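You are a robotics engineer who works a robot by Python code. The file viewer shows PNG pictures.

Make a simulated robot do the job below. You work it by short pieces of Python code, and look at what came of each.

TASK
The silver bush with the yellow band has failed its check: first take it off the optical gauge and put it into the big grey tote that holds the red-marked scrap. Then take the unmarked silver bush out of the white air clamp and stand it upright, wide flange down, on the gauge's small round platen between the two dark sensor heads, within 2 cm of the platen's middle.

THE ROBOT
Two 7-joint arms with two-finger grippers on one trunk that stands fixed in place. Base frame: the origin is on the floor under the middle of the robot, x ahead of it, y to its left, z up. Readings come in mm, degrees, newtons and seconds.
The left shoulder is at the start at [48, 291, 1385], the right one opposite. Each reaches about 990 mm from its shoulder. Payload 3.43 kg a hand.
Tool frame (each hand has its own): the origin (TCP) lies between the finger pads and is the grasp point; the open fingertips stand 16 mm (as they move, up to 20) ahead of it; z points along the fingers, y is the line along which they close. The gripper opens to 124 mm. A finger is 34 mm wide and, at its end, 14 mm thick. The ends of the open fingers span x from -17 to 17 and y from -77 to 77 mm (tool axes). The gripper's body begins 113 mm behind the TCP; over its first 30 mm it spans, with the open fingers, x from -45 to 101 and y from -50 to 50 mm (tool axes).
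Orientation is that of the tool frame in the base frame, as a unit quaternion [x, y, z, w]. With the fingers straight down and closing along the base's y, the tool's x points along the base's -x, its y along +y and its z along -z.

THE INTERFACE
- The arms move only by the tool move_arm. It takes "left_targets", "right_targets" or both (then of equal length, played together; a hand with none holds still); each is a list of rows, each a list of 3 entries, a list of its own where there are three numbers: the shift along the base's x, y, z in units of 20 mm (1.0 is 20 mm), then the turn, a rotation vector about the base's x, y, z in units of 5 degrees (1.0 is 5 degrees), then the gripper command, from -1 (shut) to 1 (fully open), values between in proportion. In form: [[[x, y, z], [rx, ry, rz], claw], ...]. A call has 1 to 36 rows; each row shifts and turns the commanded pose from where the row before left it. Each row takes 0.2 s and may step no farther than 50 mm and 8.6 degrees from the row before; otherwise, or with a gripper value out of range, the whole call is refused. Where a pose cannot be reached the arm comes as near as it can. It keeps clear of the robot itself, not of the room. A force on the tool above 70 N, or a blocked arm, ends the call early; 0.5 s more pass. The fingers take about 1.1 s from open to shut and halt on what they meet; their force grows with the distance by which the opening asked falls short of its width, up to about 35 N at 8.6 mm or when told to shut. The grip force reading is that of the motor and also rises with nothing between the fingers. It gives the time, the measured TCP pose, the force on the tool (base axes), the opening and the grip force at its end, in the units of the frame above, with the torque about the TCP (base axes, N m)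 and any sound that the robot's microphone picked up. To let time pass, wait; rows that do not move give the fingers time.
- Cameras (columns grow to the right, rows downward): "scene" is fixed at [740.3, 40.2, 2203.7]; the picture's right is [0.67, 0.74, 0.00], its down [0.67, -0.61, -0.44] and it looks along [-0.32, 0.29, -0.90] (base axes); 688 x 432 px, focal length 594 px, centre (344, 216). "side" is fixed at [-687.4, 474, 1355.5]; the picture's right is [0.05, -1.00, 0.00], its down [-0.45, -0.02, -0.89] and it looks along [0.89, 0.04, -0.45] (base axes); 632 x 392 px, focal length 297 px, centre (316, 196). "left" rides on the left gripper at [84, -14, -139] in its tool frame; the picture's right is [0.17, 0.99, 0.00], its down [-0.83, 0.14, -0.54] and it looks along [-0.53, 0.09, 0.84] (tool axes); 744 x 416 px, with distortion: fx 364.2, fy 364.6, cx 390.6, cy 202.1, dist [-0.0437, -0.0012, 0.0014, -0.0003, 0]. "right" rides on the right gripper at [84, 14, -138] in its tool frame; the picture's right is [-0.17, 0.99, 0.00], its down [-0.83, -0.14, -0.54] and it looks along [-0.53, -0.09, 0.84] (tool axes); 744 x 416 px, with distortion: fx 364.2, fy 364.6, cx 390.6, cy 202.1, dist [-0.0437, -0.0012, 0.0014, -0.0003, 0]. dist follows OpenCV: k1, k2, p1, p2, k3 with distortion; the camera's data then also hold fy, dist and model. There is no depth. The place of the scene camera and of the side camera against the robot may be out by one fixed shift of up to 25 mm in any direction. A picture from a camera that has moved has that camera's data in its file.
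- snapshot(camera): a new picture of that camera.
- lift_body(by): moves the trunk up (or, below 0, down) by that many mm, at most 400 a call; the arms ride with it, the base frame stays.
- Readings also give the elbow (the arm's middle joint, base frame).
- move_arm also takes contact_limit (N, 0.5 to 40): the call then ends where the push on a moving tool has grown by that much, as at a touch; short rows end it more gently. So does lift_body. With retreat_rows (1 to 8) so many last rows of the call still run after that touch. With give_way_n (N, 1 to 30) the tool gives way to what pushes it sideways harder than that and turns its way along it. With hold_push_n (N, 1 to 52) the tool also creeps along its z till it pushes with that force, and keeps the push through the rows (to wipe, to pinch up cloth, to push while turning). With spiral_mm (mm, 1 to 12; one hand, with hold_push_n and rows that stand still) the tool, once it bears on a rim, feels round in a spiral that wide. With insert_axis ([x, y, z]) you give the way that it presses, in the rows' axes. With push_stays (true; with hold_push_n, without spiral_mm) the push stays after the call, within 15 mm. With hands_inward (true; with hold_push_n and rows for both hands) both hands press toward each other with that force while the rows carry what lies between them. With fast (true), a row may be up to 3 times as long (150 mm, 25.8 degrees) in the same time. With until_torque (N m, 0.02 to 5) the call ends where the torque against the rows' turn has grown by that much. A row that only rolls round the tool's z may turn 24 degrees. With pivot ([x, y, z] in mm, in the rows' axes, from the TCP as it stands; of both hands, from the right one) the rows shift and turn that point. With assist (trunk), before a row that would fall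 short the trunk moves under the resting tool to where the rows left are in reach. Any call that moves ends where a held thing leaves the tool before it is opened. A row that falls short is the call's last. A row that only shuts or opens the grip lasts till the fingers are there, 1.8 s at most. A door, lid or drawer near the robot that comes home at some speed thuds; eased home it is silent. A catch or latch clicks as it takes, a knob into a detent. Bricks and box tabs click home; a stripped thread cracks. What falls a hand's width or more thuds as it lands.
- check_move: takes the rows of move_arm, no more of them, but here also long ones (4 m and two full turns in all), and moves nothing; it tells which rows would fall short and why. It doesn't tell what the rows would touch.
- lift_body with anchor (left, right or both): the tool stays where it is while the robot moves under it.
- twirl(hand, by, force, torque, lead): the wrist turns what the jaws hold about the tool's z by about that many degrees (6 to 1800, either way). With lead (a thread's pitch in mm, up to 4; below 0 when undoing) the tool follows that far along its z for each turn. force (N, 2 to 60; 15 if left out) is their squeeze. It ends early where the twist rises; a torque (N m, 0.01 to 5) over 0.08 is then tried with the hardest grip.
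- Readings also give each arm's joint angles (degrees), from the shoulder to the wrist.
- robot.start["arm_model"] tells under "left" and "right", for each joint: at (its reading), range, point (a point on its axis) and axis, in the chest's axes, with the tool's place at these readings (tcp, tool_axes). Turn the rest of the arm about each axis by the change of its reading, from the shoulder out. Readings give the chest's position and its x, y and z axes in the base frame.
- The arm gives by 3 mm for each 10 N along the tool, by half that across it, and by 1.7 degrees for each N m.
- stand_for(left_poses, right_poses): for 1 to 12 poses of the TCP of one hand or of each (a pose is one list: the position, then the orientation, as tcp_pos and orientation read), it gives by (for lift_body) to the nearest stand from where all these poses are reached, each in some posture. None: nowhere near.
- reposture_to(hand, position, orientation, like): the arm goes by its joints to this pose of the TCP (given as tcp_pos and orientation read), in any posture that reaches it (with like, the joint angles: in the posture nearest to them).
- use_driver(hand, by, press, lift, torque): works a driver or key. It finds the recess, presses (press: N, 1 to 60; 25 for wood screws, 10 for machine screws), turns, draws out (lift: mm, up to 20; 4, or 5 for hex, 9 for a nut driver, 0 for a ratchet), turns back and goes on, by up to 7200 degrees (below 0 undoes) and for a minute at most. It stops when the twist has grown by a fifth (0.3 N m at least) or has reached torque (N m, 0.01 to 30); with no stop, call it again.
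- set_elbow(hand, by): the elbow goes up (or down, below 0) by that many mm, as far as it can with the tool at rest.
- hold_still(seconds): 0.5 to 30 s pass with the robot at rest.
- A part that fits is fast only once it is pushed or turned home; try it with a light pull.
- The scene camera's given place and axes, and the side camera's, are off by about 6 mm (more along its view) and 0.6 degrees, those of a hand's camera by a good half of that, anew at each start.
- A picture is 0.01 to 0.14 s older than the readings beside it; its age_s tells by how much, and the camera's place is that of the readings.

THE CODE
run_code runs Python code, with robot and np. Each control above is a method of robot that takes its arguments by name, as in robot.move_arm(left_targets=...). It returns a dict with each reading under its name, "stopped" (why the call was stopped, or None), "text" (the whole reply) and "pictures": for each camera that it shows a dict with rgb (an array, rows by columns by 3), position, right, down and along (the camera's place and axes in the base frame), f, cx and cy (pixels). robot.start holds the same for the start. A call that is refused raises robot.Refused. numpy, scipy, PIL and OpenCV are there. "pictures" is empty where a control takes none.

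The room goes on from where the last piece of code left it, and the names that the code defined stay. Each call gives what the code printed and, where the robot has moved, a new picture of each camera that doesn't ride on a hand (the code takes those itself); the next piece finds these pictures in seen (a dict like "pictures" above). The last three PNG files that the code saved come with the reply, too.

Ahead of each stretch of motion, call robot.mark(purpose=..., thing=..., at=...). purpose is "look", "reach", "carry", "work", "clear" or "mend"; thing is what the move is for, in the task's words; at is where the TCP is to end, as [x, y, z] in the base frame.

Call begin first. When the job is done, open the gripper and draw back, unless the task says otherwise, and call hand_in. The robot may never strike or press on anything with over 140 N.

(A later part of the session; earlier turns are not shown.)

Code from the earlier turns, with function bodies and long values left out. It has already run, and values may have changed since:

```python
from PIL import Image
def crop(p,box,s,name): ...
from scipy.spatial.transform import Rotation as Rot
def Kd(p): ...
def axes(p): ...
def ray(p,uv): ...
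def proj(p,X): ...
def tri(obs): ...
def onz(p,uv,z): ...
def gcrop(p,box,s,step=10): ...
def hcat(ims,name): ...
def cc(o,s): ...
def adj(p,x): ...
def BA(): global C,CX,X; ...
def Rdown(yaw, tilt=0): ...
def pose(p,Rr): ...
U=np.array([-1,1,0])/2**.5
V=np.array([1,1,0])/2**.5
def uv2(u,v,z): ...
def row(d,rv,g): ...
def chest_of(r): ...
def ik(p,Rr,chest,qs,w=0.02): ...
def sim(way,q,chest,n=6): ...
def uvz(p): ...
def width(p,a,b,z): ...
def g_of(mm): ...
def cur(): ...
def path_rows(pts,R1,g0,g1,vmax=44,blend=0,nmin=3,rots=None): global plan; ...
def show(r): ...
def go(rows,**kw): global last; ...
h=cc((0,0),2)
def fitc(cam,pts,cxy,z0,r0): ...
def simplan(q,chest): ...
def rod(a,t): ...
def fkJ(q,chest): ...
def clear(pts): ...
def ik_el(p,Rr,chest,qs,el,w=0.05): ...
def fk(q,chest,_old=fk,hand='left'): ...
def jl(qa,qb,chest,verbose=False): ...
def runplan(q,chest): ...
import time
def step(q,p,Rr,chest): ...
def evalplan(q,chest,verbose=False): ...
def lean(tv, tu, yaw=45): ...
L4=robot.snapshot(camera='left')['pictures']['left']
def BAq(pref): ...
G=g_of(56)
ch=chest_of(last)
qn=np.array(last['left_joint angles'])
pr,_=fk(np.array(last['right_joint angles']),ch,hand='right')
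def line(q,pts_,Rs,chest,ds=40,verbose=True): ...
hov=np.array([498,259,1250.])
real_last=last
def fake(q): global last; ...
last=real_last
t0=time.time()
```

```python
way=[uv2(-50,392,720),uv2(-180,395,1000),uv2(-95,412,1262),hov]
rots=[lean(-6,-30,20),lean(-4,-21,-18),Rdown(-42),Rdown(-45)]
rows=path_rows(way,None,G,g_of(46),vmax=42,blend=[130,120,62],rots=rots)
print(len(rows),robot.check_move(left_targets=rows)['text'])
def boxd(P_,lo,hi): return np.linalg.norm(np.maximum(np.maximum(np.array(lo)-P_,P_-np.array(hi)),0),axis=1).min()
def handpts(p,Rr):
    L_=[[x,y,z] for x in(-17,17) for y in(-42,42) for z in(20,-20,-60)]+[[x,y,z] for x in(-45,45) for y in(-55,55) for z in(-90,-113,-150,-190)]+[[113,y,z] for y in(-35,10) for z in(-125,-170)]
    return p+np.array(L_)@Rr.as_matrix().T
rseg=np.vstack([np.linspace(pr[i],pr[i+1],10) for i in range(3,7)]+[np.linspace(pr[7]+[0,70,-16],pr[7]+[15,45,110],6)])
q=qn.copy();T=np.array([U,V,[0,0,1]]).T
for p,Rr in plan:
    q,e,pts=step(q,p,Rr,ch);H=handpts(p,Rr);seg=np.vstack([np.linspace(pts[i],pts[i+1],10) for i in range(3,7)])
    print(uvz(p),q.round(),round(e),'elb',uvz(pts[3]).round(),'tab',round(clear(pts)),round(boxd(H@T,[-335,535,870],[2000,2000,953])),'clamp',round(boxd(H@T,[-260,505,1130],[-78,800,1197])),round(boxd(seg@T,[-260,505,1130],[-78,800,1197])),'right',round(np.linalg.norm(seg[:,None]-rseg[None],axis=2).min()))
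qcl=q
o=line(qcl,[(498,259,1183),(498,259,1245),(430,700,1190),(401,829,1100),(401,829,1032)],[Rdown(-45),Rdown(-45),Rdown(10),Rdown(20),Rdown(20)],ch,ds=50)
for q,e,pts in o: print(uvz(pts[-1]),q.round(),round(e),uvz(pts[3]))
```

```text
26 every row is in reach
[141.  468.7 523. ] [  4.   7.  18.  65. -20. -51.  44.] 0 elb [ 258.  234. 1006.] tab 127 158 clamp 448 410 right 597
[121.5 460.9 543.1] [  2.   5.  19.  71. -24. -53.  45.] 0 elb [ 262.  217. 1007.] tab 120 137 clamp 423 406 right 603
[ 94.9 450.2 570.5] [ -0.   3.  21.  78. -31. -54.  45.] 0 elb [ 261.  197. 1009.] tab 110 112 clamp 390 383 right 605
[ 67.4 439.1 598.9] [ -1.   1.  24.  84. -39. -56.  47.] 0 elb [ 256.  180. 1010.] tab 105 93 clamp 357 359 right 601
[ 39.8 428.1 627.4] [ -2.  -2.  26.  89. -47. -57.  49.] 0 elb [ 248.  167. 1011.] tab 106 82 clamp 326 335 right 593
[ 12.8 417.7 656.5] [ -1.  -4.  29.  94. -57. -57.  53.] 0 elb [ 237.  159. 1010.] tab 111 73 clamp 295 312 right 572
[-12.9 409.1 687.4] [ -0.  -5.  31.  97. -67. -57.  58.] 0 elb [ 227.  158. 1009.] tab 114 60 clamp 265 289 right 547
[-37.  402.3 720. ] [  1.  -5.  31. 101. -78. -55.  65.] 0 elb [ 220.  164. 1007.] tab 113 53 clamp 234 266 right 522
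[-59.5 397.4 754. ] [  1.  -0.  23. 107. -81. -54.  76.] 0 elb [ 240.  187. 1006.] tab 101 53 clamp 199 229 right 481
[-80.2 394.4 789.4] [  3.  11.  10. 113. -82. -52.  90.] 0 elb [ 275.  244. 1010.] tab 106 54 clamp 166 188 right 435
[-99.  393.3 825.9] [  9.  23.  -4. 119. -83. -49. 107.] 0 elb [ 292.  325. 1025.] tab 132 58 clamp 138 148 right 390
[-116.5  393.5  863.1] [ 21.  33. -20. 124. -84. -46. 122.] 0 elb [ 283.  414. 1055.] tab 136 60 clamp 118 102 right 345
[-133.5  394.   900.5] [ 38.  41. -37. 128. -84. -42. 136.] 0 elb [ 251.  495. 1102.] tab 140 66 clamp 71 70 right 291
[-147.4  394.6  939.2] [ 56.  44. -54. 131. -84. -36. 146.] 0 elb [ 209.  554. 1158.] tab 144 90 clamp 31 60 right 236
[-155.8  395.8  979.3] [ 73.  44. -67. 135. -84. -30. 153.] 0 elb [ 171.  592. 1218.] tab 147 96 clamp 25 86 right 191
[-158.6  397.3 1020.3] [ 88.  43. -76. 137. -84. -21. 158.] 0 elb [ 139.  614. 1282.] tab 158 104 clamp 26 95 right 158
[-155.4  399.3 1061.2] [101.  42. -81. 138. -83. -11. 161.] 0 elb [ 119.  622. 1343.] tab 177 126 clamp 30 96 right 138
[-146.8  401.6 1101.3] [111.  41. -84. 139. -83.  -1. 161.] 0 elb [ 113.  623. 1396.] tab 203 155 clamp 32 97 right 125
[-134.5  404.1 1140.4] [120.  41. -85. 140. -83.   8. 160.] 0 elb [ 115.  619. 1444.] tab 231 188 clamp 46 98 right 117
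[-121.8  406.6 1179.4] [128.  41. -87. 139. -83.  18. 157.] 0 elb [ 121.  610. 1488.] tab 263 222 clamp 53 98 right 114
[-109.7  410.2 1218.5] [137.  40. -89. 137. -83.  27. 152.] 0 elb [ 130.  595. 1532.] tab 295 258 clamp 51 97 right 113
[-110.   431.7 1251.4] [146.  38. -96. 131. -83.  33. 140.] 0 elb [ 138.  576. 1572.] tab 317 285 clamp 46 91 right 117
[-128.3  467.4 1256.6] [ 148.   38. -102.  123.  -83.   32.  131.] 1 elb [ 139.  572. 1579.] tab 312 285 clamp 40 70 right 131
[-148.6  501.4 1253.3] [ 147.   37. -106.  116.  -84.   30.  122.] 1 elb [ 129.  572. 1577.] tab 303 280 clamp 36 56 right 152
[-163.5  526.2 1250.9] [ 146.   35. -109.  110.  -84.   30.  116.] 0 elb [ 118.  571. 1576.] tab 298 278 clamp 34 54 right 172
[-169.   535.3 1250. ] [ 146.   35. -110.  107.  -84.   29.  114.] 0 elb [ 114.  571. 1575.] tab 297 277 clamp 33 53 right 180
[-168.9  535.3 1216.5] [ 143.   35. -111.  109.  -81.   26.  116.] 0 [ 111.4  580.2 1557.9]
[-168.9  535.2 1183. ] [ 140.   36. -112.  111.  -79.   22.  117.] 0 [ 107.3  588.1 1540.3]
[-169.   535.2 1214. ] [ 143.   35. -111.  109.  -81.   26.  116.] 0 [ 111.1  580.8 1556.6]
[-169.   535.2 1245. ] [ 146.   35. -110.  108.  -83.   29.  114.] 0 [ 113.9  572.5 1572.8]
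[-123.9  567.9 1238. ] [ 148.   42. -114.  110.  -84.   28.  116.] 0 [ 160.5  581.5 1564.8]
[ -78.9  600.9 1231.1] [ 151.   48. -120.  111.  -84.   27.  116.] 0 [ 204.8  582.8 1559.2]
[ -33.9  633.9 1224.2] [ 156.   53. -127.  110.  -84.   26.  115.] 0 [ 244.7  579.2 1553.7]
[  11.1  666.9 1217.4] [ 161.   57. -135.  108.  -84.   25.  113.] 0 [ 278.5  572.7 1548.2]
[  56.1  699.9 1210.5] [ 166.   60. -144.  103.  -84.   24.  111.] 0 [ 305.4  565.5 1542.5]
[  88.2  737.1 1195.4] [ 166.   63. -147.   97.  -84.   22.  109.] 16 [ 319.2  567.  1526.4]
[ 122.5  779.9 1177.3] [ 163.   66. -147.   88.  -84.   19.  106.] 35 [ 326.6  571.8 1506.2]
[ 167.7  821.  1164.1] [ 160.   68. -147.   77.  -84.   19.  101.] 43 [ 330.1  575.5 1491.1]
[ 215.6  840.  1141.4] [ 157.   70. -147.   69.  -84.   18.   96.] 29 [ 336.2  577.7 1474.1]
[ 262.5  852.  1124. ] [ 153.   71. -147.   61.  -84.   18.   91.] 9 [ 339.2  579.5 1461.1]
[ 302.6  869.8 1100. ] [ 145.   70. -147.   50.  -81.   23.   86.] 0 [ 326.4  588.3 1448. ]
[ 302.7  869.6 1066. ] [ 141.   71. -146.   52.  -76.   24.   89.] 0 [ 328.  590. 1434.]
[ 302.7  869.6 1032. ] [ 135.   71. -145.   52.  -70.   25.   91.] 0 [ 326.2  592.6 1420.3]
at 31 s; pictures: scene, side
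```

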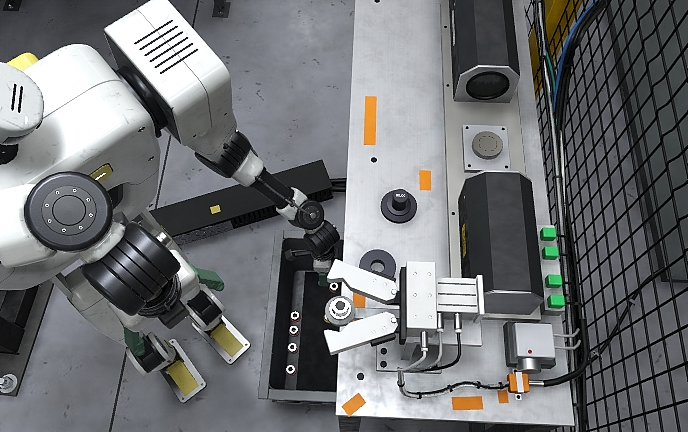

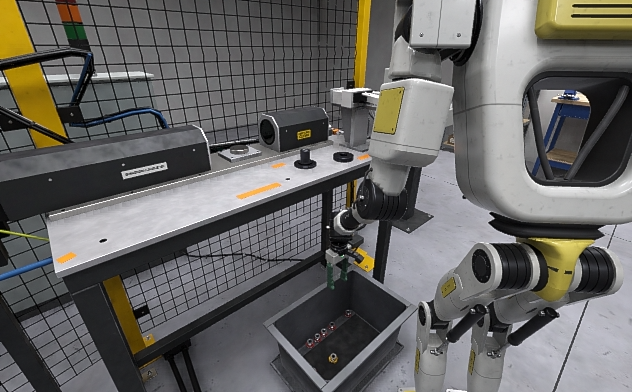

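```python
way=[uv2(-60,385,720),uv2(-190,380,1000),uv2(-100,405,1268),hov+[0,0,4]]
rots=[lean(-5,-30,20),lean(0,-20,-18),Rdown(-42),Rdown(-45)]
rows=path_rows(way,None,G,g_of(46),vmax=42,blend=[130,120,62],rots=rots)
print(len(rows),robot.check_move(left_targets=rows)['text'])
q=qn.copy()
for p,Rr in plan:
    q,e,pts=step(q,p,Rr,ch);H=handpts(p,Rr);seg=np.vstack([np.linspace(pts[i],pts[i+1],10) for i in range(3,7)])
    print(uvz(p),q.round(),round(e),'wr',uvz(pts[5]).round(),'tab',round(clear(pts)),round(boxd(H@T,[-335,535,870],[2000,2000,953])),'clamp',round(boxd(H@T,[-260,505,1130],[-78,800,1197])),round(boxd(seg@T,[-260,505,1130],[-78,800,1197])),'right',round(np.linalg.norm(seg[:,None]-rseg[None],axis=2).min()))
qcl=q
o=line(qcl,[(498,259,1183),(498,259,1245),uv2(-20,590,1230),uv2(200,690,1100),uv2(303,830,1070),(401,829,1032)],[Rdown(-45),Rdown(-45),Rdown(-30),Rdown(0),Rdown(20),Rdown(20)],ch,ds=50)
for q,e,pts in o: print(uvz(pts[-1]),q.round(),round(e),uvz(pts[3]))
```

```text
26 every row is in reach
[140.7 468.5 522.9] [  4.   7.  17.  65. -19. -51.  44.] 0 wr [146. 469. 768.] tab 127 158 clamp 448 410 right 597
[120.4 460.  542.8] [  2.   5.  19.  71. -24. -52.  44.] 0 wr [138. 461. 787.] tab 121 138 clamp 423 405 right 603
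[ 92.7 448.5 570. ] [ -0.   3.  21.  78. -30. -54.  45.] 0 wr [128. 450. 812.] tab 113 114 clamp 389 382 right 605
[ 64.  436.6 598.2] [ -2.   1.  23.  85. -37. -55.  47.] 0 wr [117. 439. 838.] tab 109 96 clamp 356 358 right 600
[ 35.3 424.6 626.4] [ -2.  -2.  25.  90. -45. -56.  49.] 0 wr [105. 430. 861.] tab 112 87 clamp 325 334 right 592
[  7.  413.2 655.2] [ -2.  -4.  26.  94. -53. -57.  51.] 0 wr [ 94. 422. 884.] tab 118 78 clamp 295 311 right 569
[-19.8 403.5 686. ] [ -2.  -6.  28.  98. -63. -56.  56.] 0 wr [ 83. 417. 908.] tab 123 68 clamp 265 288 right 543
[-44.9 395.6 718.6] [ -0.  -6.  29. 102. -73. -55.  62.] 0 wr [ 73. 414. 932.] tab 126 63 clamp 236 265 right 517
[-68.3 389.5 752.9] [  1.  -6.  26. 107. -81. -58.  69.] 0 wr [ 50. 409. 967.] tab 120 65 clamp 202 229 right 475
[-89.7 385.4 788.8] [  2.   5.  12. 114. -82. -57.  86.] 0 wr [  23.  404. 1006.] tab 118 68 clamp 172 189 right 427
[-109.   383.2  825.9] [  9.  19.  -5. 120. -83. -55. 106.] 0 wr [  -2.  400. 1046.] tab 142 72 clamp 149 147 right 380
[-126.8  382.4  863.9] [ 24.  33. -27. 125. -83. -51. 127.] 0 wr [ -26.  396. 1087.] tab 152 76 clamp 114 93 right 329
[-144.2  381.8  902.1] [ 46.  41. -50. 129. -83. -46. 144.] 0 wr [ -48.  392. 1127.] tab 156 83 clamp 72 67 right 262
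[-158.   381.7  941.7] [ 68.  41. -70. 132. -83. -40. 157.] 0 wr [ -67.  388. 1169.] tab 158 108 clamp 49 73 right 200
[-166.2  382.5  982.8] [ 85.  39. -81. 136. -83. -33. 164.] 0 wr [ -80.  384. 1212.] tab 160 108 clamp 51 102 right 152
[-168.1  384.2 1024.6] [ 98.  37. -87. 138. -83. -23. 168.] 0 wr [ -92.  386. 1258.] tab 171 118 clamp 51 120 right 122
[-163.9  386.7 1066.3] [107.  36. -88. 139. -83. -12. 168.] 0 wr [-100.  390. 1303.] tab 191 139 clamp 49 117 right 112
[-153.9  390.  1106.8] [115.  36. -87. 140. -83.  -2. 167.] 0 wr [-103.  394. 1346.] tab 215 168 clamp 48 114 right 106
[-140.8  393.7 1146.5] [122.  37. -86. 140. -84.   9. 164.] 0 wr [-102.  398. 1388.] tab 243 199 clamp 62 111 right 102
[-127.5  397.4 1186.1] [130.  38. -86. 139. -84.  19. 159.] 0 wr [-102.  401. 1430.] tab 273 233 clamp 64 108 right 101
[-114.8  402.4 1225.8] [138.  38. -88. 137. -84.  28. 153.] 0 wr [-102.  405. 1470.] tab 306 268 clamp 60 107 right 104
[-114.3  426.4 1257.9] [146.  37. -95. 130. -84.  34. 141.] 0 wr [-114.  426. 1503.] tab 325 292 clamp 54 99 right 110
[-131.2  464.  1261.7] [ 148.   37. -102.  123.  -84.   33.  131.] 0 wr [-131.  464. 1507.] tab 318 290 clamp 45 77 right 126
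[-150.1  499.6 1257.8] [ 147.   36. -106.  115.  -84.   31.  122.] 1 wr [-150.  500. 1503.] tab 307 285 clamp 41 61 right 150
[-163.9  525.7 1255. ] [ 147.   35. -109.  109.  -84.   30.  116.] 0 wr [-164.  526. 1500.] tab 302 282 clamp 38 58 right 171
[-169.   535.3 1254. ] [ 147.   34. -110.  107.  -84.   30.  114.] 0 wr [-169.  535. 1499.] tab 301 281 clamp 37 57 right 180
[-168.8  535.2 1218.5] [ 143.   35. -111.  109.  -81.   26.  116.] 0 [ 111.7  579.5 1559.3]
[-168.9  535.2 1183. ] [ 140.   36. -112.  111.  -79.   22.  117.] 0 [ 107.4  587.9 1540.7]
[-169.   535.2 1214. ] [ 143.   35. -111.  109.  -81.   26.  116.] 0 [ 111.1  580.6 1557. ]
[-169.   535.2 1245. ] [ 146.   35. -110.  108.  -83.   29.  114.] 0 [ 113.9  572.3 1573.1]
[-119.3  553.4 1239.9] [ 148.   42. -113.  113.  -84.   28.  117.] 0 [ 164.3  580.6 1566.6]
[ -69.7  571.6 1234.9] [ 153.   49. -118.  117.  -84.   28.  118.] 0 [ 215.   580.  1562.2]
[ -20.   589.8 1229.9] [ 160.   55. -126.  120.  -84.   27.  118.] 0 [ 264.   572.1 1557.8]
[  24.   609.7 1203.8] [ 164.   61. -134.  121.  -84.   24.  118.] 0 [ 304.   568.8 1536.8]
[  67.9  629.7 1177.8] [ 169.   67. -143.  121.  -84.   20.  117.] 0 [ 340.9  560.9 1515.6]
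[  85.8  647.7 1150.3] [ 169.   73. -146.  120.  -84.   14.  118.] 29 [ 363.7  559.6 1483.9]
[  99.6  675.8 1126.3] [ 169.   81. -146.  116.  -84.    9.  116.] 67 [ 391.4  552.5 1440. ]
[ 133.9  718.4 1091.8] [ 169.   90. -146.  107.  -84.    3.  108.] 92 [ 418.   537.5 1387.7]
[ 234.3  736.7 1090. ] [ 23.  99.  -9.  97. -84.   8. 103.] 0 [ 419.9  530.3 1438.9]
[ 268.7  783.3 1080. ] [  6. 100.   2.  84. -80.  11.  99.] 0 [ 404.5  542.2 1443. ]
[ 303.  830. 1070.] [-13. 106.   8.  69. -71.  21.  98.] 0 [ 370.5  562.3 1459.6]
[ 302.8  849.9 1051. ] [-24. 109.  11.  64. -65.  27.  99.] 0 [ 344.8  577.6 1457. ]
[ 302.6  869.7 1032. ] [-35. 113.  14.  57. -59.  33. 100.] 0 [ 317.9  592.3 1446.8]
at 31 s; pictures: scene, side
```

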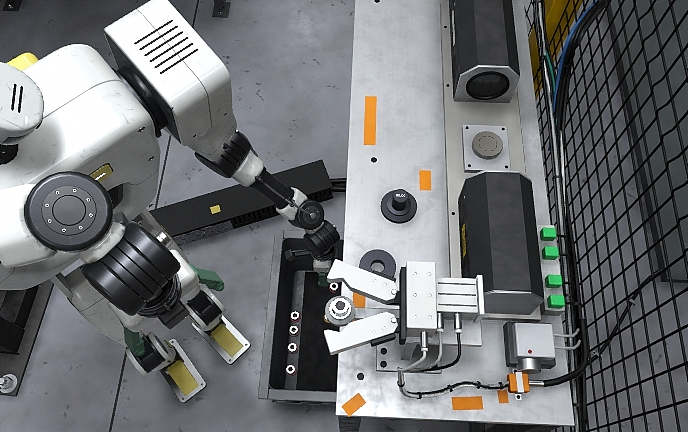

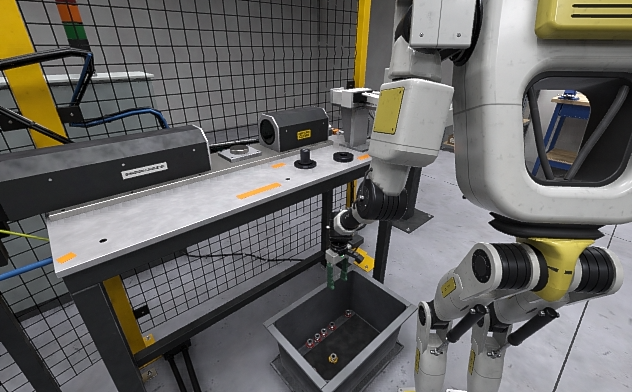

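```python
t0=time.time();good=[]
for u1,z1 in [(150,700),(220,700),(300,700),(230,800)]:
 for u2 in (330,390):
  for tv,tu in [(0,0),(-15,0),(0,-20),(0,20),(-15,20),(-15,-20)]:
   for y1,y2 in [(10,-30),(-10,-45)]:
    sv=245*np.sin(np.radians(tv));su=245*np.sin(np.radians(tu))
    way=[uv2(u1+su,410+sv,z1),uv2(u2+su*.6,430+sv*.6,1030),uv2(190,600,1170),hov+uv2(130,20,8),hov]
    rows=path_rows(way,None,G,g_of(46),vmax=45,blend=[130,60,150,60],rots=[lean(tv,tu,y1),lean(tv*.6,tu*.6,y2),Rdown(-45),Rdown(-45),Rdown(-45)])
    r=evalplan(qn,ch)
    if len(rows)>36: continue
    tx=robot.check_move(left_targets=rows)['text']
    if r[4]<10 or 'every' in tx: print(u1,z1,u2,tv,tu,y1,len(rows),r[0],*r[2:],tx[:110])
print(time.time()-t0)
```

```text
220 700 390 -15 20 10 32 [ -66.  140.   51.  143.   82. -115.  -14.] 0 52 290.1 56 567 every row is in reach
230 800 390 0 20 10 31 [ 120.  -21.  147.  144.  -78. -113. -108.] 0 35 284.4 50 443 every row is in reach
230 800 390 -15 20 10 32 [  68.   49.  -73.  144.   84. -115.  -47.] 0 57 241.8 75 633 every row is in reach
230 800 390 -15 20 -10 34 [  64.   48.  -68.  143.   80. -115.  -47.] 0 57 252.1 72 688 every row is in reach
38.000182151794434
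at 31 s; pictures: scene, side
```

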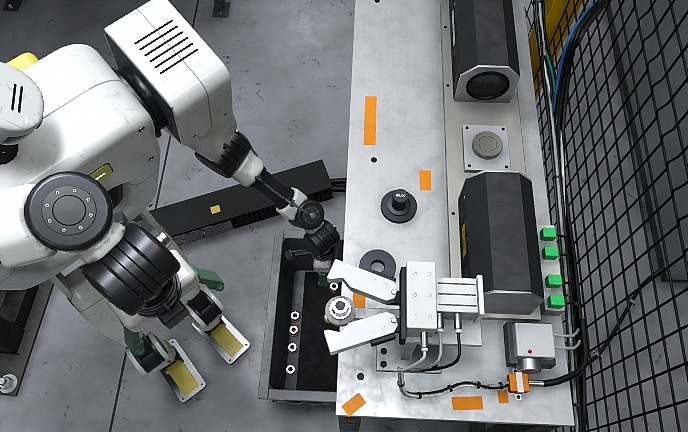

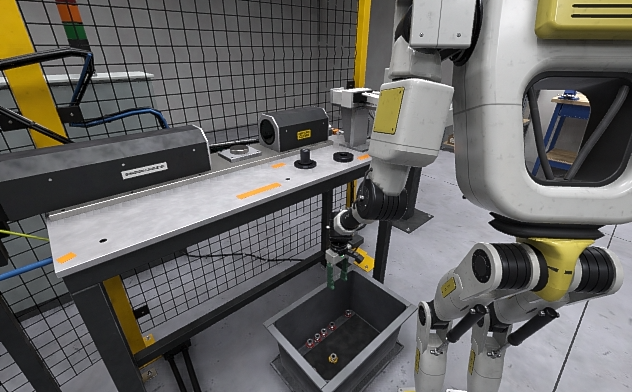

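```python
real_last=last
def rest_rows(u2=400,y2=15):
    way=[uv2(u2-10,395,800),uv2(u2,420,1040),uv2(190,600,1180),hov+uv2(130,20,8),hov]
    return path_rows(way,None,G,g_of(46),vmax=45,blend=[100,60,150,60],rots=[Rdown(y2+5),Rdown(y2),Rdown(-15),Rdown(-36),Rdown(-45)])
for (um,vm,zm) in [(280,380,560),(330,370,600),(370,360,640),(370,340,680),(380,380,600)]:
  for az in (85,95,102,110,120):
    el=np.array([51,291,1500.])+600*np.array([np.cos(np.radians(az)),np.sin(np.radians(az)),0])
    qm,e=ik_el(uv2(um,vm,zm),Rdown(30),ch,np.array([15,60,-70,90,-5,-30,110.]),el)
    j=jl(qn,qm,ch)
    if e>1: continue
    fake(qm);rows=rest_rows()
    print((um,vm,zm),az,qm.round(),j,'|',len(rows),*evalplan(qm,ch))
last=real_last
```

```text
(280, 380, 560) 85 [ 27.  56. -99.  81.  -1. -25. 125.] (88, 17, 90) | 28 [-29. 147.  63. 108. -77.  32. 115.] [ 117.1  557.2 1597.9] 0 111 0.7 16 329
(280, 380, 560) 95 [ 16.  56. -82.  81.  -4. -26. 117.] (88, 15, 64) | 28 [-29. 147.  63. 108. -77.  32. 115.] [ 117.1  557.1 1598. ] 0 121 0.7 41 358
(280, 380, 560) 102 [  9.  55. -70.  81.  -7. -26. 112.] (91, 13, 55) | 28 [-29. 147.  63. 108. -77.  32. 115.] [ 117.1  557.6 1597.2] 0 127 0.7 55 383
(280, 380, 560) 110 [  2.  53. -58.  81. -10. -27. 105.] (95, 12, 51) | 28 [-29. 147.  63. 108. -77.  32. 115.] [ 117.1  557.2 1597.9] 0 129 0.7 64 408
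(280, 380, 560) 120 [ -6.  49. -44.  81. -14. -28.  97.] (102, 10, 50) | 28 [-29. 147.  63. 108. -77.  32. 115.] [ 117.   557.7 1597.1] 0 129 0.4 55 434
(330, 370, 600) 85 [  23.   63. -100.   89.    5.  -26.  122.] (80, 19, 103) | 27 [-29. 147.  63. 108. -77.  32. 115.] [ 117.1  557.1 1598. ] 0 128 0.7 16 317
(330, 370, 600) 95 [  8.  63. -79.  89.   1. -25. 115.] (82, 17, 86) | 27 [-29. 147.  63. 108. -77.  32. 115.] [ 117.1  557.3 1597.7] 0 130 0.7 45 352
(330, 370, 600) 102 [ -1.  61. -65.  89.  -3. -26. 109.] (86, 15, 80) | 27 [-29. 147.  63. 108. -77.  32. 115.] [ 117.1  557.  1598.1] 0 130 0.7 55 375
(330, 370, 600) 110 [-10.  59. -51.  89.  -7. -26. 104.] (92, 14, 78) | 27 [-29. 147.  63. 108. -77.  32. 115.] [ 117.1  557.1 1598. ] 0 130 0.7 69 411
(330, 370, 600) 120 [-18.  54. -36.  88. -11. -27.  96.] (99, 12, 75) | 27 [-29. 147.  63. 108. -77.  32. 115.] [ 117.1  557.4 1597.6] 0 130 0.4 84 461
(370, 360, 640) 85 [  18.   69. -100.   95.   11.  -25.  119.] (74, 21, 120) | 26 [-29. 147.  63. 108. -77.  32. 115.] [ 117.   557.7 1597.1] 0 130 0.7 17 310
(370, 360, 640) 95 [ -1.  69. -74.  95.   5. -25. 112.] (79, 18, 102) | 26 [-29. 147.  63. 108. -77.  32. 115.] [ 117.1  557.5 1597.4] 0 130 0.7 53 355
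(370, 360, 640) 102 [-12.  67. -58.  95.   1. -25. 107.] (84, 17, 100) | 26 [-29. 147.  63. 108. -77.  32. 115.] [ 117.1  557.3 1597.7] 0 130 0.6 64 383
(370, 360, 640) 110 [-22.  63. -42.  95.  -3. -25. 102.] (91, 15, 99) | 26 [-29. 147.  63. 108. -77.  32. 115.] [ 117.1  557.2 1597.8] 0 130 0.4 55 407
(370, 360, 640) 120 [-30.  58. -27.  95.  -9. -25.  95.] (100, 14, 95) | 26 [-29. 147.  63. 108. -77.  32. 115.] [ 117.1  557.3 1597.7] 0 129 199.2 99 529
(370, 340, 680) 85 [  16.   73. -100.  103.   15.  -30.  116.] (66, 23, 145) | 26 [-29. 147.  63. 108. -77.  32. 115.] [ 117.1  557.5 1597.4] 0 129 0.7 18 301
(370, 340, 680) 95 [ -9.  73. -69. 104.   9. -29. 110.] (74, 20, 118) | 26 [-29. 147.  63. 108. -77.  32. 115.] [ 117.1  557.1 1598. ] 0 128 0.7 62 361
(370, 340, 680) 102 [-23.  70. -51. 104.   4. -29. 105.] (81, 18, 117) | 26 [-29. 147.  63. 108. -77.  32. 115.] [ 117.1  557.1 1598. ] 0 128 0.7 64 383
(370, 340, 680) 110 [-33.  66. -35. 104.  -1. -28. 100.] (88, 17, 118) | 26 [-29. 147.  63. 108. -78.  32. 115.] [ 117.   558.3 1596.2] 0 128 0.7 59 417
(370, 340, 680) 120 [-41.  59. -20. 104.  -7. -29.  94.] (98, 15, 115) | 26 [-29. 147.  63. 108. -77.  32. 115.] [ 117.1  557.  1598.1] 0 128 0.7 72 458
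(380, 380, 600) 85 [ 18.  64. -99.  84.   9. -20. 121.] (87, 19, 85) | 27 [-29. 147.  63. 108. -77.  32. 115.] [ 117.1  557.1 1598. ] 0 128 0.7 18 321
(380, 380, 600) 95 [  4.  64. -77.  84.   4. -19. 113.] (89, 17, 80) | 27 [-29. 147.  63. 108. -77.  32. 115.] [ 117.1  557.1 1598. ] 0 129 0.7 42 351
(380, 380, 600) 102 [ -5.  63. -63.  84.  -0. -19. 108.] (93, 15, 79) | 27 [-29. 147.  63. 108. -77.  32. 115.] [ 117.1  557.  1598.1] 0 129 0.7 50 373
(380, 380, 600) 110 [-14.  60. -49.  84.  -4. -19. 102.] (98, 14, 79) | 27 [-29. 147.  63. 108. -77.  32. 115.] [ 117.1  557.3 1597.7] 0 129 0.6 69 415
(380, 380, 600) 120 [-22.  55. -34.  84. -10. -20.  95.] (105, 12, 76) | 27 [-29. 147.  63. 108. -77.  32. 115.] [ 117.   557.9 1596.8] 0 128 213.1 103 517
at 31 s; pictures: none, as the robot has not moved
```

```python
az=85;el=np.array([51,291,1500.])+600*np.array([np.cos(np.radians(az)),np.sin(np.radians(az)),0])
tg=uv2(310,380,572)
qm,e=ik_el(tg,Rdown(30),ch,np.array([15,60,-70,90,-5,-30,110.]),el);j=jl(qn,qm,ch,True);print(qm.round(),j)
assert j[0]>=85
robot.mark(purpose='reach',thing='unmarked silver bush in the white air clamp',at=[498,259,1183])
last=robot.reposture_to(hand='left',position=[float(a) for a in tg],orientation=[float(a) for a in Rdown(30).as_quat()],like=[float(a) for a in qm]);show(last)
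qn=np.array(last['left_joint angles']);ch=chest_of(last)
for u2 in (360,380,400,430):
    rows=rest_rows(u2);print(u2,len(rows),*evalplan(qn,ch),robot.check_move(left_targets=rows)['text'])
```

```text
[146.8 472.3 515.9] wrist [147.7 472.8 760.9] elb [ 255.6  240.9 1005.1] 129 0
[118.6 501.8 526.5] wrist [122.2 485.4 770.9] elb [ 261.3  261.1 1007. ] 111 4
[ 91.6 523.  536.7] wrist [ 99.8 491.9 779.6] elb [ 267.1  280.7 1010. ] 99 8
[ 67.3 536.3 545.8] wrist [ 81.4 493.  786.6] elb [ 273.2  299.7 1014.2] 91 11
[ 47.1 542.1 553.1] wrist [ 67.9 489.6 791.5] elb [ 279.6  318.2 1019.4] 87 13
[ 32.3 541.1 558.1] wrist [ 59.9 482.6 794.4] elb [ 286.5  336.  1025.8] 87 15
[ 23.9 534.5 560.7] wrist [ 58.  472.8 795.3] elb [ 293.8  353.2 1033.3] 89 17
[ 23.  523.3 560.9] wrist [ 62.4 461.3 794.7] elb [ 301.5  369.8 1042. ] 94 17
[ 30.2 508.5 559.2] wrist [ 73.3 448.9 792.9] elb [ 309.7  385.7 1051.8] 101 17
[ 46.  491.3 556.3] wrist [ 90.9 436.3 790.8] elb [ 318.4  400.9 1062.7] 107 17
[ 70.6 472.7 553. ] wrist [114.7 424.2 789. ] elb [ 327.5  415.4 1074.9] 112 16
[103.8 453.5 550.4] wrist [144.5 413.  788.6] elb [ 337.   429.  1088.3] 114 14
[145.2 434.4 549.8] wrist [179.7 403.  790.3] elb [ 346.9  441.9 1102.9] 113 11
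[194.1 415.6 552.3] wrist [219.6 394.3 795.1] elb [ 357.   453.8 1118.8] 112 8
[249.5 397.6 559.4] wrist [263.4 386.7 803.8] elb [ 367.4  464.6 1135.9] 113 4
[310. 380. 572.] wrist [310.1 380.1 817.1] elb [ 377.8  474.3 1154.2] 115 0
[ 25.  59. -99.  83.   2. -24. 124.] (87, 17, 83)
stopped None
  time 36.7
  left_tcp_pos [49.2, 488.4, 571.6]
  left_orientation [-0.259, 0.966, 0.001, 0.001]
  left_force [0.7, -0.9, 0.1]
  left_ft_torque [-0.04, 0.01, 0.0]
  left_opening 56.3
  left_finger_force 0.1
  left_joint angles [24.0, 58.4, -98.3, 82.7, 1.9, -24.3, 123.5]
  left_elbow [67.0, 602.5, 1152.9]
  right_tcp_pos [395.4, 42.3, 1384.3]
  right_elbow [258.0, -226.4, 1699.7]
  chest position [29.9, 0.1, 1388.8]
  chest axes [[0.9471, 0.0, -0.321], [-0.0001, 1.0, 0.0], [0.321, 0.0, 0.9471]]
  trunk travel left (down, up) [-529.0, 62.0]
360 27 [-30. 147.  63. 108. -78.  32. 115.] [ 117.   557.4 1596.1] 0 117 15.3 13 325 left hand would fall short: row 11, 12, 13 (row 11: joint 4 at its end (1 is at the shoulder); short by 12.0 mm and 0.0 degrees; another posture of the arm reaches the last pose; with assist the robot looks for a place from which the rows are in reach)
380 28 [-30. 147.  63. 108. -78.  32. 115.] [ 116.9  557.6 1595.7] 0 117 5.9 16 327 left hand would fall short: row 13, 14 (row 13: joint 4 at its end (1 is at the shoulder); short by 43.0 mm and 5.0 degrees; another posture of the arm reaches the last pose; with assist the robot looks for a place from which the rows are in reach)
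400 28 [-30. 147.  64. 108. -78.  32. 115.] [ 116.9  557.8 1595.4] 0 117 0.7 14 325 every row is in reach
430 29 [-30. 147.  63. 108. -78.  32. 115.] [ 116.9  557.7 1595.6] 0 117 0.6 20 333 every row is in reach
at 37 s; pictures: scene, side
```

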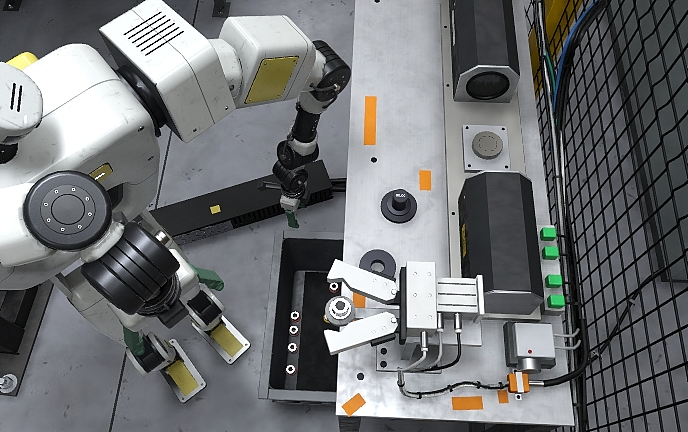

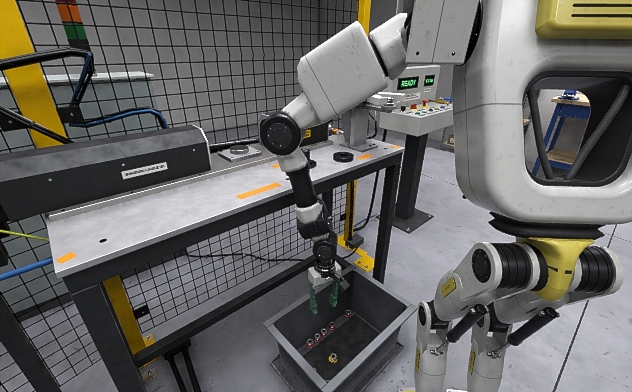

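```python
rows=rest_rows(420);tx=robot.check_move(left_targets=rows)['text'];print(tx)
q=qn.copy();mt=1e9;mc=1e9
for p,Rr in plan:
    q,e,pts=step(q,p,Rr,ch);H=handpts(p,Rr)
    a,b=boxd(H@T,[-335,535,870],[2000,2000,953]),boxd(H@T,[-260,505,1130],[-78,800,1197]);mt=min(mt,a);mc=min(mc,b)
    print(uvz(p),q.round(),round(e),round(clear(pts)),round(a),round(b))
assert 'every' in tx and mt>50 and mc>25
go(rows)
L10=robot.snapshot(camera='left')['pictures']['left']
Image.fromarray(L10['rgb']).resize((1488,832),Image.BICUBIC).save('a.png')
print({n:(proj(adj(L10,CX['L']),X[n])*2+1).round(1) for n in ['cbush','jawtip','pivL','pivR']})
```

```text
every row is in reach
[315.2 380.8 582.3] [ 24.  60. -99.  85.   2. -25. 123.] 0 117 137 495
[327.9 382.7 611.4] [ 24.  65. -99.  91.   4. -26. 121.] 0 120 116 482
[345.2 385.3 651.1] [  24.   71. -100.   98.    6.  -27.  117.] 0 128 94 469
[363.1 388.  692.3] [  23.   77. -101.  104.    8.  -27.  114.] 1 139 86 458
[380.4 390.8 733.7] [  22.   84. -102.  110.   10.  -26.  110.] 1 150 82 451
[394.5 394.  776.3] [  22.   90. -103.  115.   11.  -24.  106.] 1 146 78 445
[404.8 397.7 819.9] [  21.   97. -104.  120.   12.  -23.  103.] 1 143 73 440
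[411.5 401.8 864.2] [  21.  104. -104.  125.   12.  -20.  101.] 1 138 68 436
[414.5 406.3 908.8] [  20.  112. -104.  130.   12.  -17.   99.] 1 134 78 432
[416.4 411.  953.5] [  19.  120. -103.  134.   11.  -13.   98.] 1 129 89 432
[417.2 416.4 998.1] [  18.  128. -102.  137.   10.   -8.   97.] 1 132 87 432
[ 405.   430.3 1038.5] [ 16. 136. -97. 140.   8.  -3.  99.] 0 139 95 418
[ 377.8  453.  1065.7] [ 13. 142. -89. 142.   5.   0. 100.] 0 142 102 388
[ 345.9  478.  1085.1] [ 10. 147. -80. 143.   3.   3. 104.] 0 146 113 354
[ 313.9  503.  1104.6] [ 22. 147. -68. 142. -16.   7. 108.] 0 156 132 321
[ 281.7  527.7 1124. ] [ 24. 147. -57. 141. -23.  12. 111.] 0 171 151 290
[ 247.4  549.2 1143.5] [ 24. 147. -47. 139. -27.  16. 113.] 0 190 170 259
[ 210.4  566.1 1162.7] [ 22. 147. -38. 137. -30.  21. 115.] 0 210 190 228
[ 171.2  577.6 1181.3] [ 20. 147. -28. 135. -33.  24. 116.] 0 228 208 198
[ 130.   582.2 1198.7] [ 18. 147. -19. 134. -36.  28. 118.] 0 246 226 171
[  88.1  579.7 1214.6] [ 15. 147.  -9. 132. -38.  31. 120.] 0 262 242 135
[  46.2  571.9 1229. ] [ 11. 147.   1. 131. -41.  33. 122.] 0 276 256 97
[   4.2  563.8 1242.9] [  7. 147.  11. 128. -44.  36. 123.] 0 290 270 62
[ -39.   555.9 1252.2] [  1. 147.  21. 125. -48.  37. 123.] 0 299 279 39
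[ -83.3  548.5 1254.9] [ -6. 147.  32. 120. -54.  38. 123.] 0 302 282 38
[-126.1  541.9 1252.6] [-16. 147.  45. 115. -63.  36. 120.] 0 300 280 36
[-157.5  537.  1250.7] [-25. 147.  57. 110. -73.  34. 117.] 0 298 278 34
[-169.   535.3 1250. ] [-30. 147.  63. 108. -78.  32. 115.] 0 297 277 33
stopped None
  time 43.1
  left_tcp_pos [498.2, 259.7, 1252.2]
  left_orientation [0.384, 0.924, -0.001, -0.002]
  left_force [0.4, -0.5, 0.2]
  left_ft_torque [-0.01, 0.0, 0.01]
  left_opening 47.5
  left_finger_force 0.0
  left_joint angles [-30.8, 146.6, 65.0, 106.9, -79.6, 31.6, 113.8]
  left_elbow [314.6, 476.6, 1591.3]
  right_tcp_pos [395.0, 41.9, 1384.6]
  right_elbow [258.0, -226.4, 1699.7]
  chest position [30.0, -0.4, 1388.3]
  chest axes [[0.9473, -0.0001, -0.3203], [0.0001, 1.0, 0.0001], [0.3203, -0.0001, 0.9473]]
  trunk travel left (down, up) [-529.0, 62.0]
{'cbush': array([788.7, 290.2]), 'jawtip': array([800. , -12.2]), 'pivL': array([1111.4,  277.1]), 'pivR': array([1051.3,  417.8])}
at 43 s; pictures: scene, side, a.png
```

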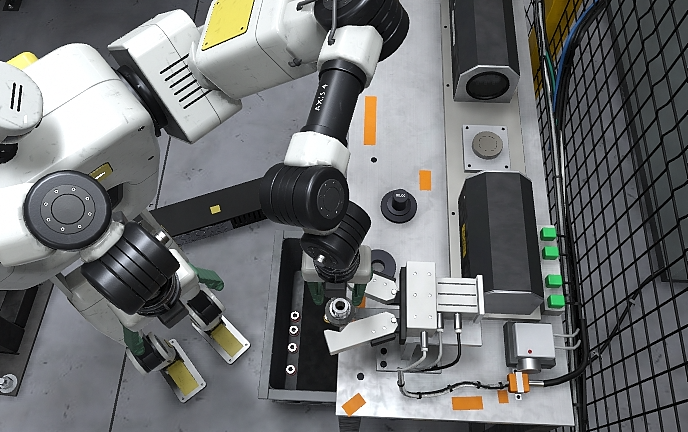

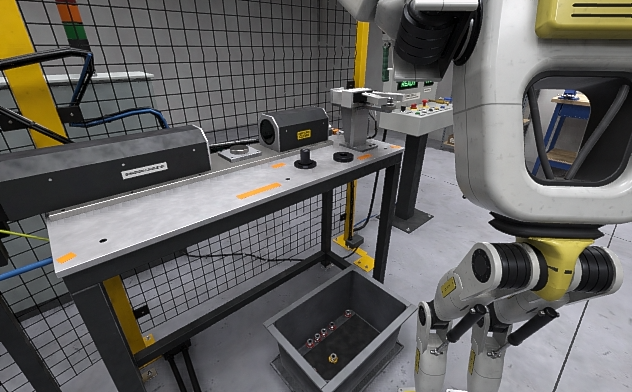

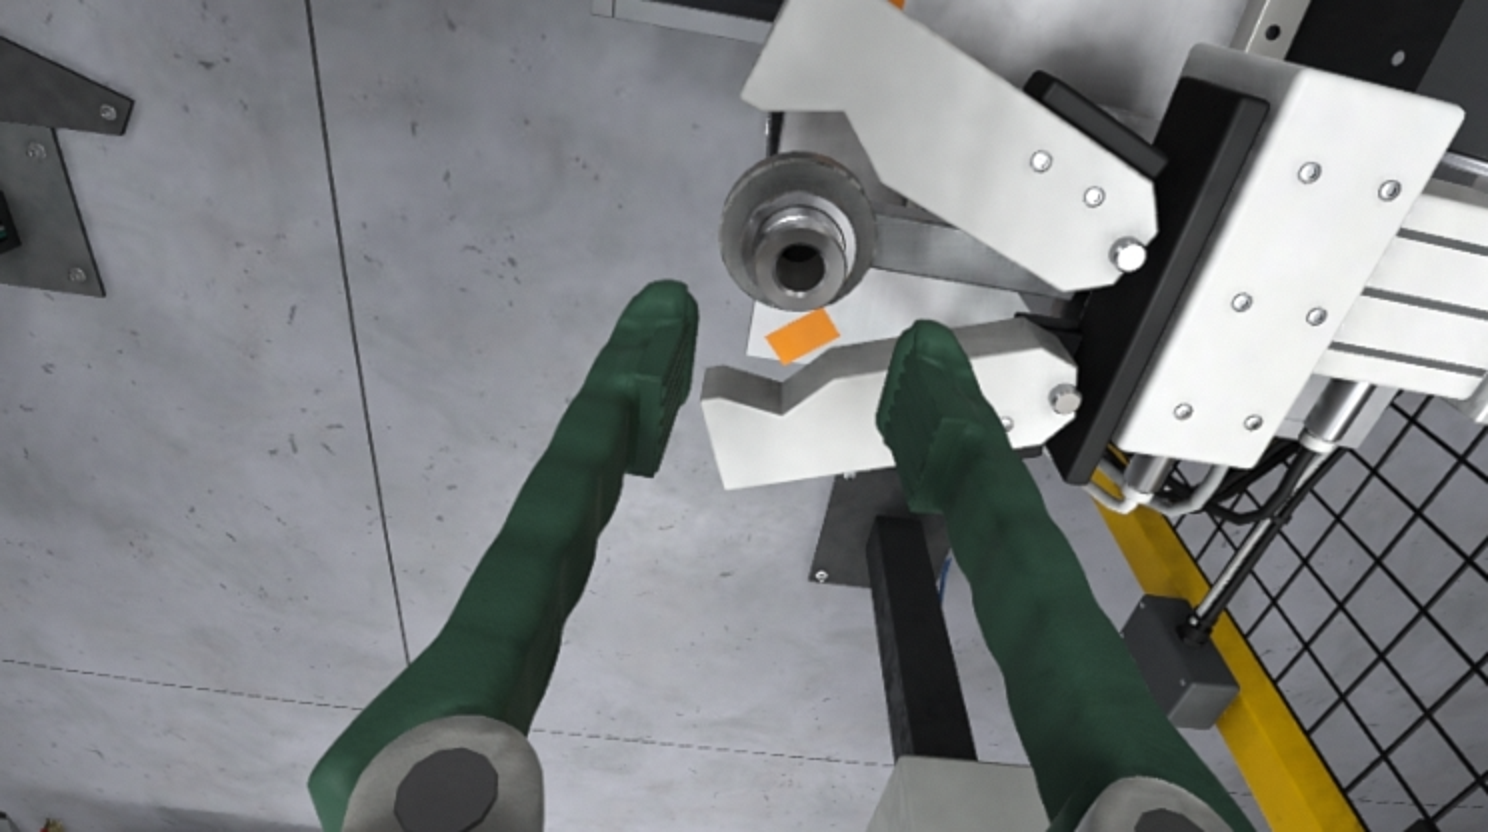

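```python
p,Rr=cur();M=Rr.as_matrix()
hx=np.array([-1.6,0,0,0,0.3,0])
c10=adj(L10,hx)
print('held top would be at',proj(c10,p+M@[0,0,5]))
def tool(P_): return (M.T@(P_-p)).round(1)
for nm,uv in [('pivL',h(1131,257)),('pivR',h(1067,402)),('b1',h(1309,172)),('b2',h(1389,190)),('b5',h(1184,411)),('b6',h(1253,422))]:
    print(nm,onz(c10,uv,X[nm][2]).round(1),X[nm].round(1))
for z in (1175,1178,1181): print(z,'bush',tool(onz(c10,h(799.5,269),z)),onz(c10,h(799.5,269),z).round(1))
for uv in [(742,97),(846,111),(882,181),(1064,291),(702,399),(781,414),(833,379),(1041,347)]: print('jaw',tool(onz(c10,h(*uv),1186)))
def gam(im,g=.7): return Image.fromarray((255*(np.array(im)/255.)**g).astype('uint8'))
hcat([gcrop(L10,(350,70,450,170),8),gcrop(L4,(346,125,446,225),8)],'a.png')
S10=seen['scene'];gam(gcrop(S10,(295,255,405,360),9)).save('b.png')
```

```text
held top would be at [395.14140003 190.21731516]
pivL [ 548.3  345.6 1190.9] [ 544.7  344.9 1190.9]
pivR [ 584.1  309.5 1190.5] [ 581.4  308.2 1190.5]
b1 [ 549.3  393.7 1197.3] [ 547.2  395.2 1197.3]
b2 [ 567.1  411.2 1197.3] [ 565.6  413.4 1197.3]
b5 [ 603.9  339.  1197.4] [ 603.6  338.5 1197.4]
b6 [ 621.3  356.3 1197.4] [ 621.7  356.9 1197.4]
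1175 bush [-1.2  3.2 77.2] [ 501.   261.1 1175. ]
1178 bush [ 0.   3.  74.2] [ 500.   261.8 1178. ]
1181 bush [ 1.2  2.7 71.2] [ 499.   262.4 1181. ]
jaw [ 48.5 -21.3  66.4]
jaw [49.6  6.7 66.3]
jaw [32.9 20.5 66.2]
jaw [10.  83.1 65.9]
jaw [-47.4 -21.7  66.1]
jaw [-48.8   5.2  66. ]
jaw [-32.5  19.8  66. ]
jaw [-9.7 82.8 65.9]
at 43 s; pictures: a.png, b.png
```

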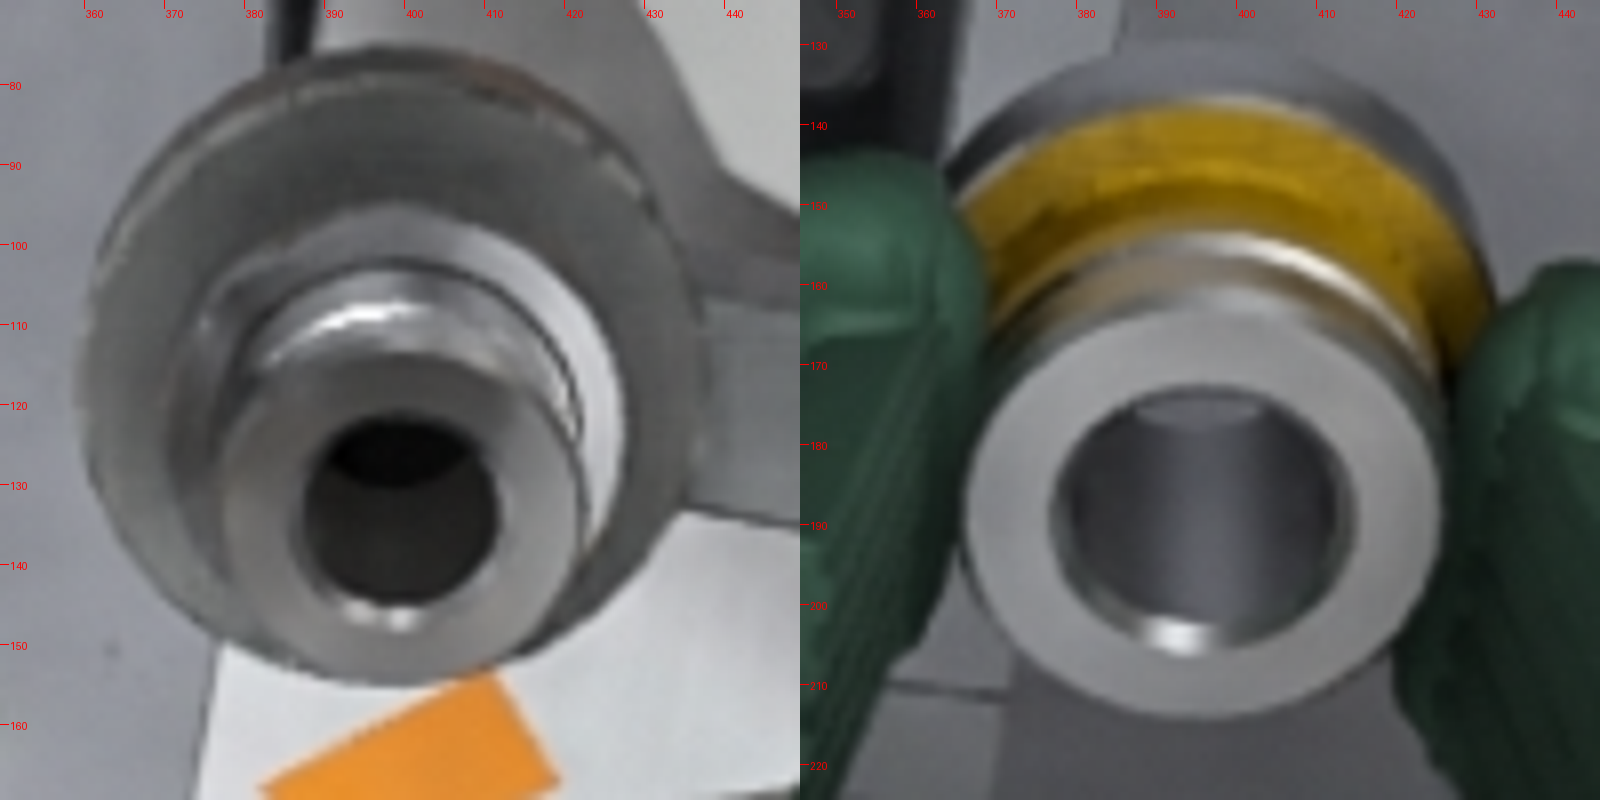

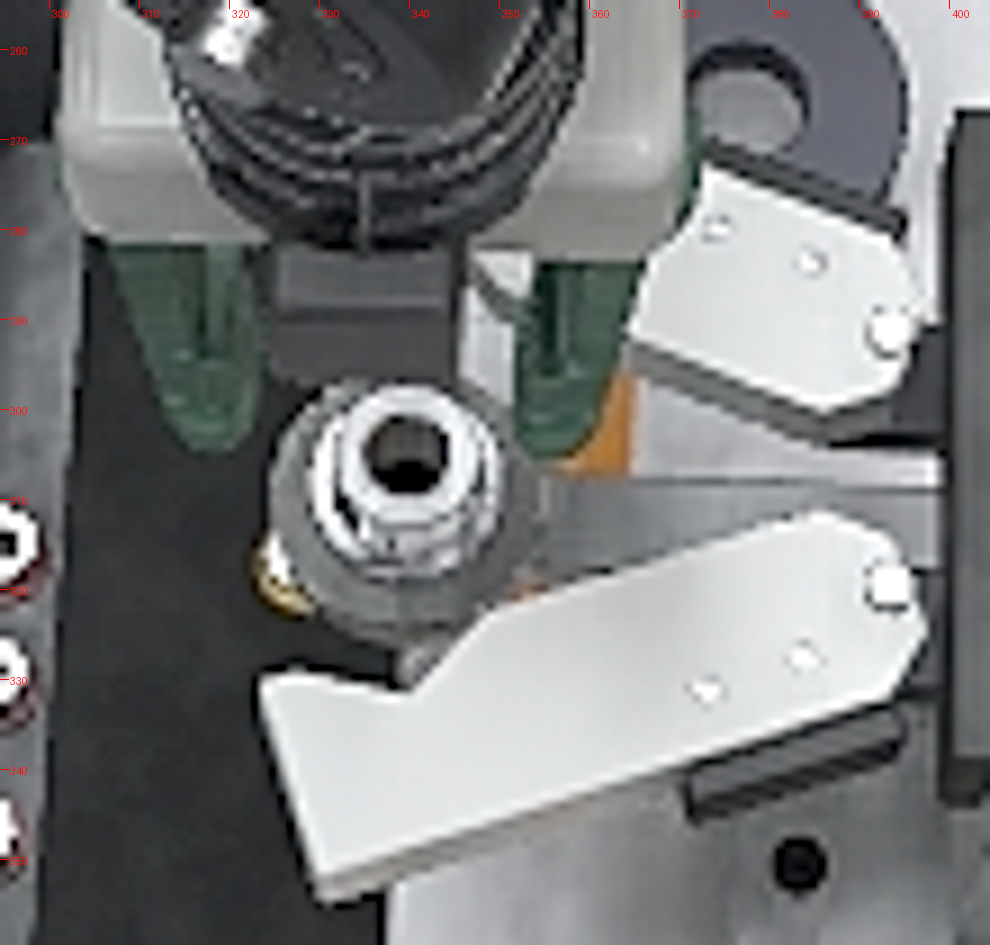

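```python
p=cur()[0];t=p+2.7*V-0.3*U
G2=g_of(46)
rows=path_rows([[t[0],t[1],1220],[t[0],t[1],1181.8]],Rdown(-45),G2,G2,vmax=20,blend=10)
print(len(rows),robot.check_move(left_targets=rows)['text'])
go(rows)
L11=robot.snapshot(camera='left')['pictures']['left']
Image.fromarray(L11['rgb']).resize((1488,832),Image.BICUBIC).save('a.png')
hcat([gcrop(L11,(326,115,466,235),6),gcrop(L4,(326,115,466,235),6)],'b.png')
```

```text
6 every row is in reach
stopped None
  time 44.6
  left_tcp_pos [500.1, 260.9, 1177.0]
  left_orientation [0.381, 0.924, 0.002, 0.001]
  left_force [0.2, 0.6, -0.3]
  left_ft_torque [-0.02, 0.05, -0.02]
  left_opening 47.5
  left_finger_force 0.0
  left_joint angles [-35.9, 146.1, 60.1, 111.0, -71.5, 23.5, 118.6]
  left_elbow [330.3, 482.2, 1562.9]
  right_tcp_pos [395.8, 42.0, 1384.5]
  right_elbow [258.0, -226.4, 1699.7]
  chest position [29.5, -0.4, 1389.3]
  chest axes [[0.9469, 0.0, -0.3215], [0.0, 1.0, 0.0], [0.3215, 0.0, 0.9469]]
  trunk travel left (down, up) [-529.0, 62.0]
at 45 s; pictures: scene, side, a.png, b.png
```

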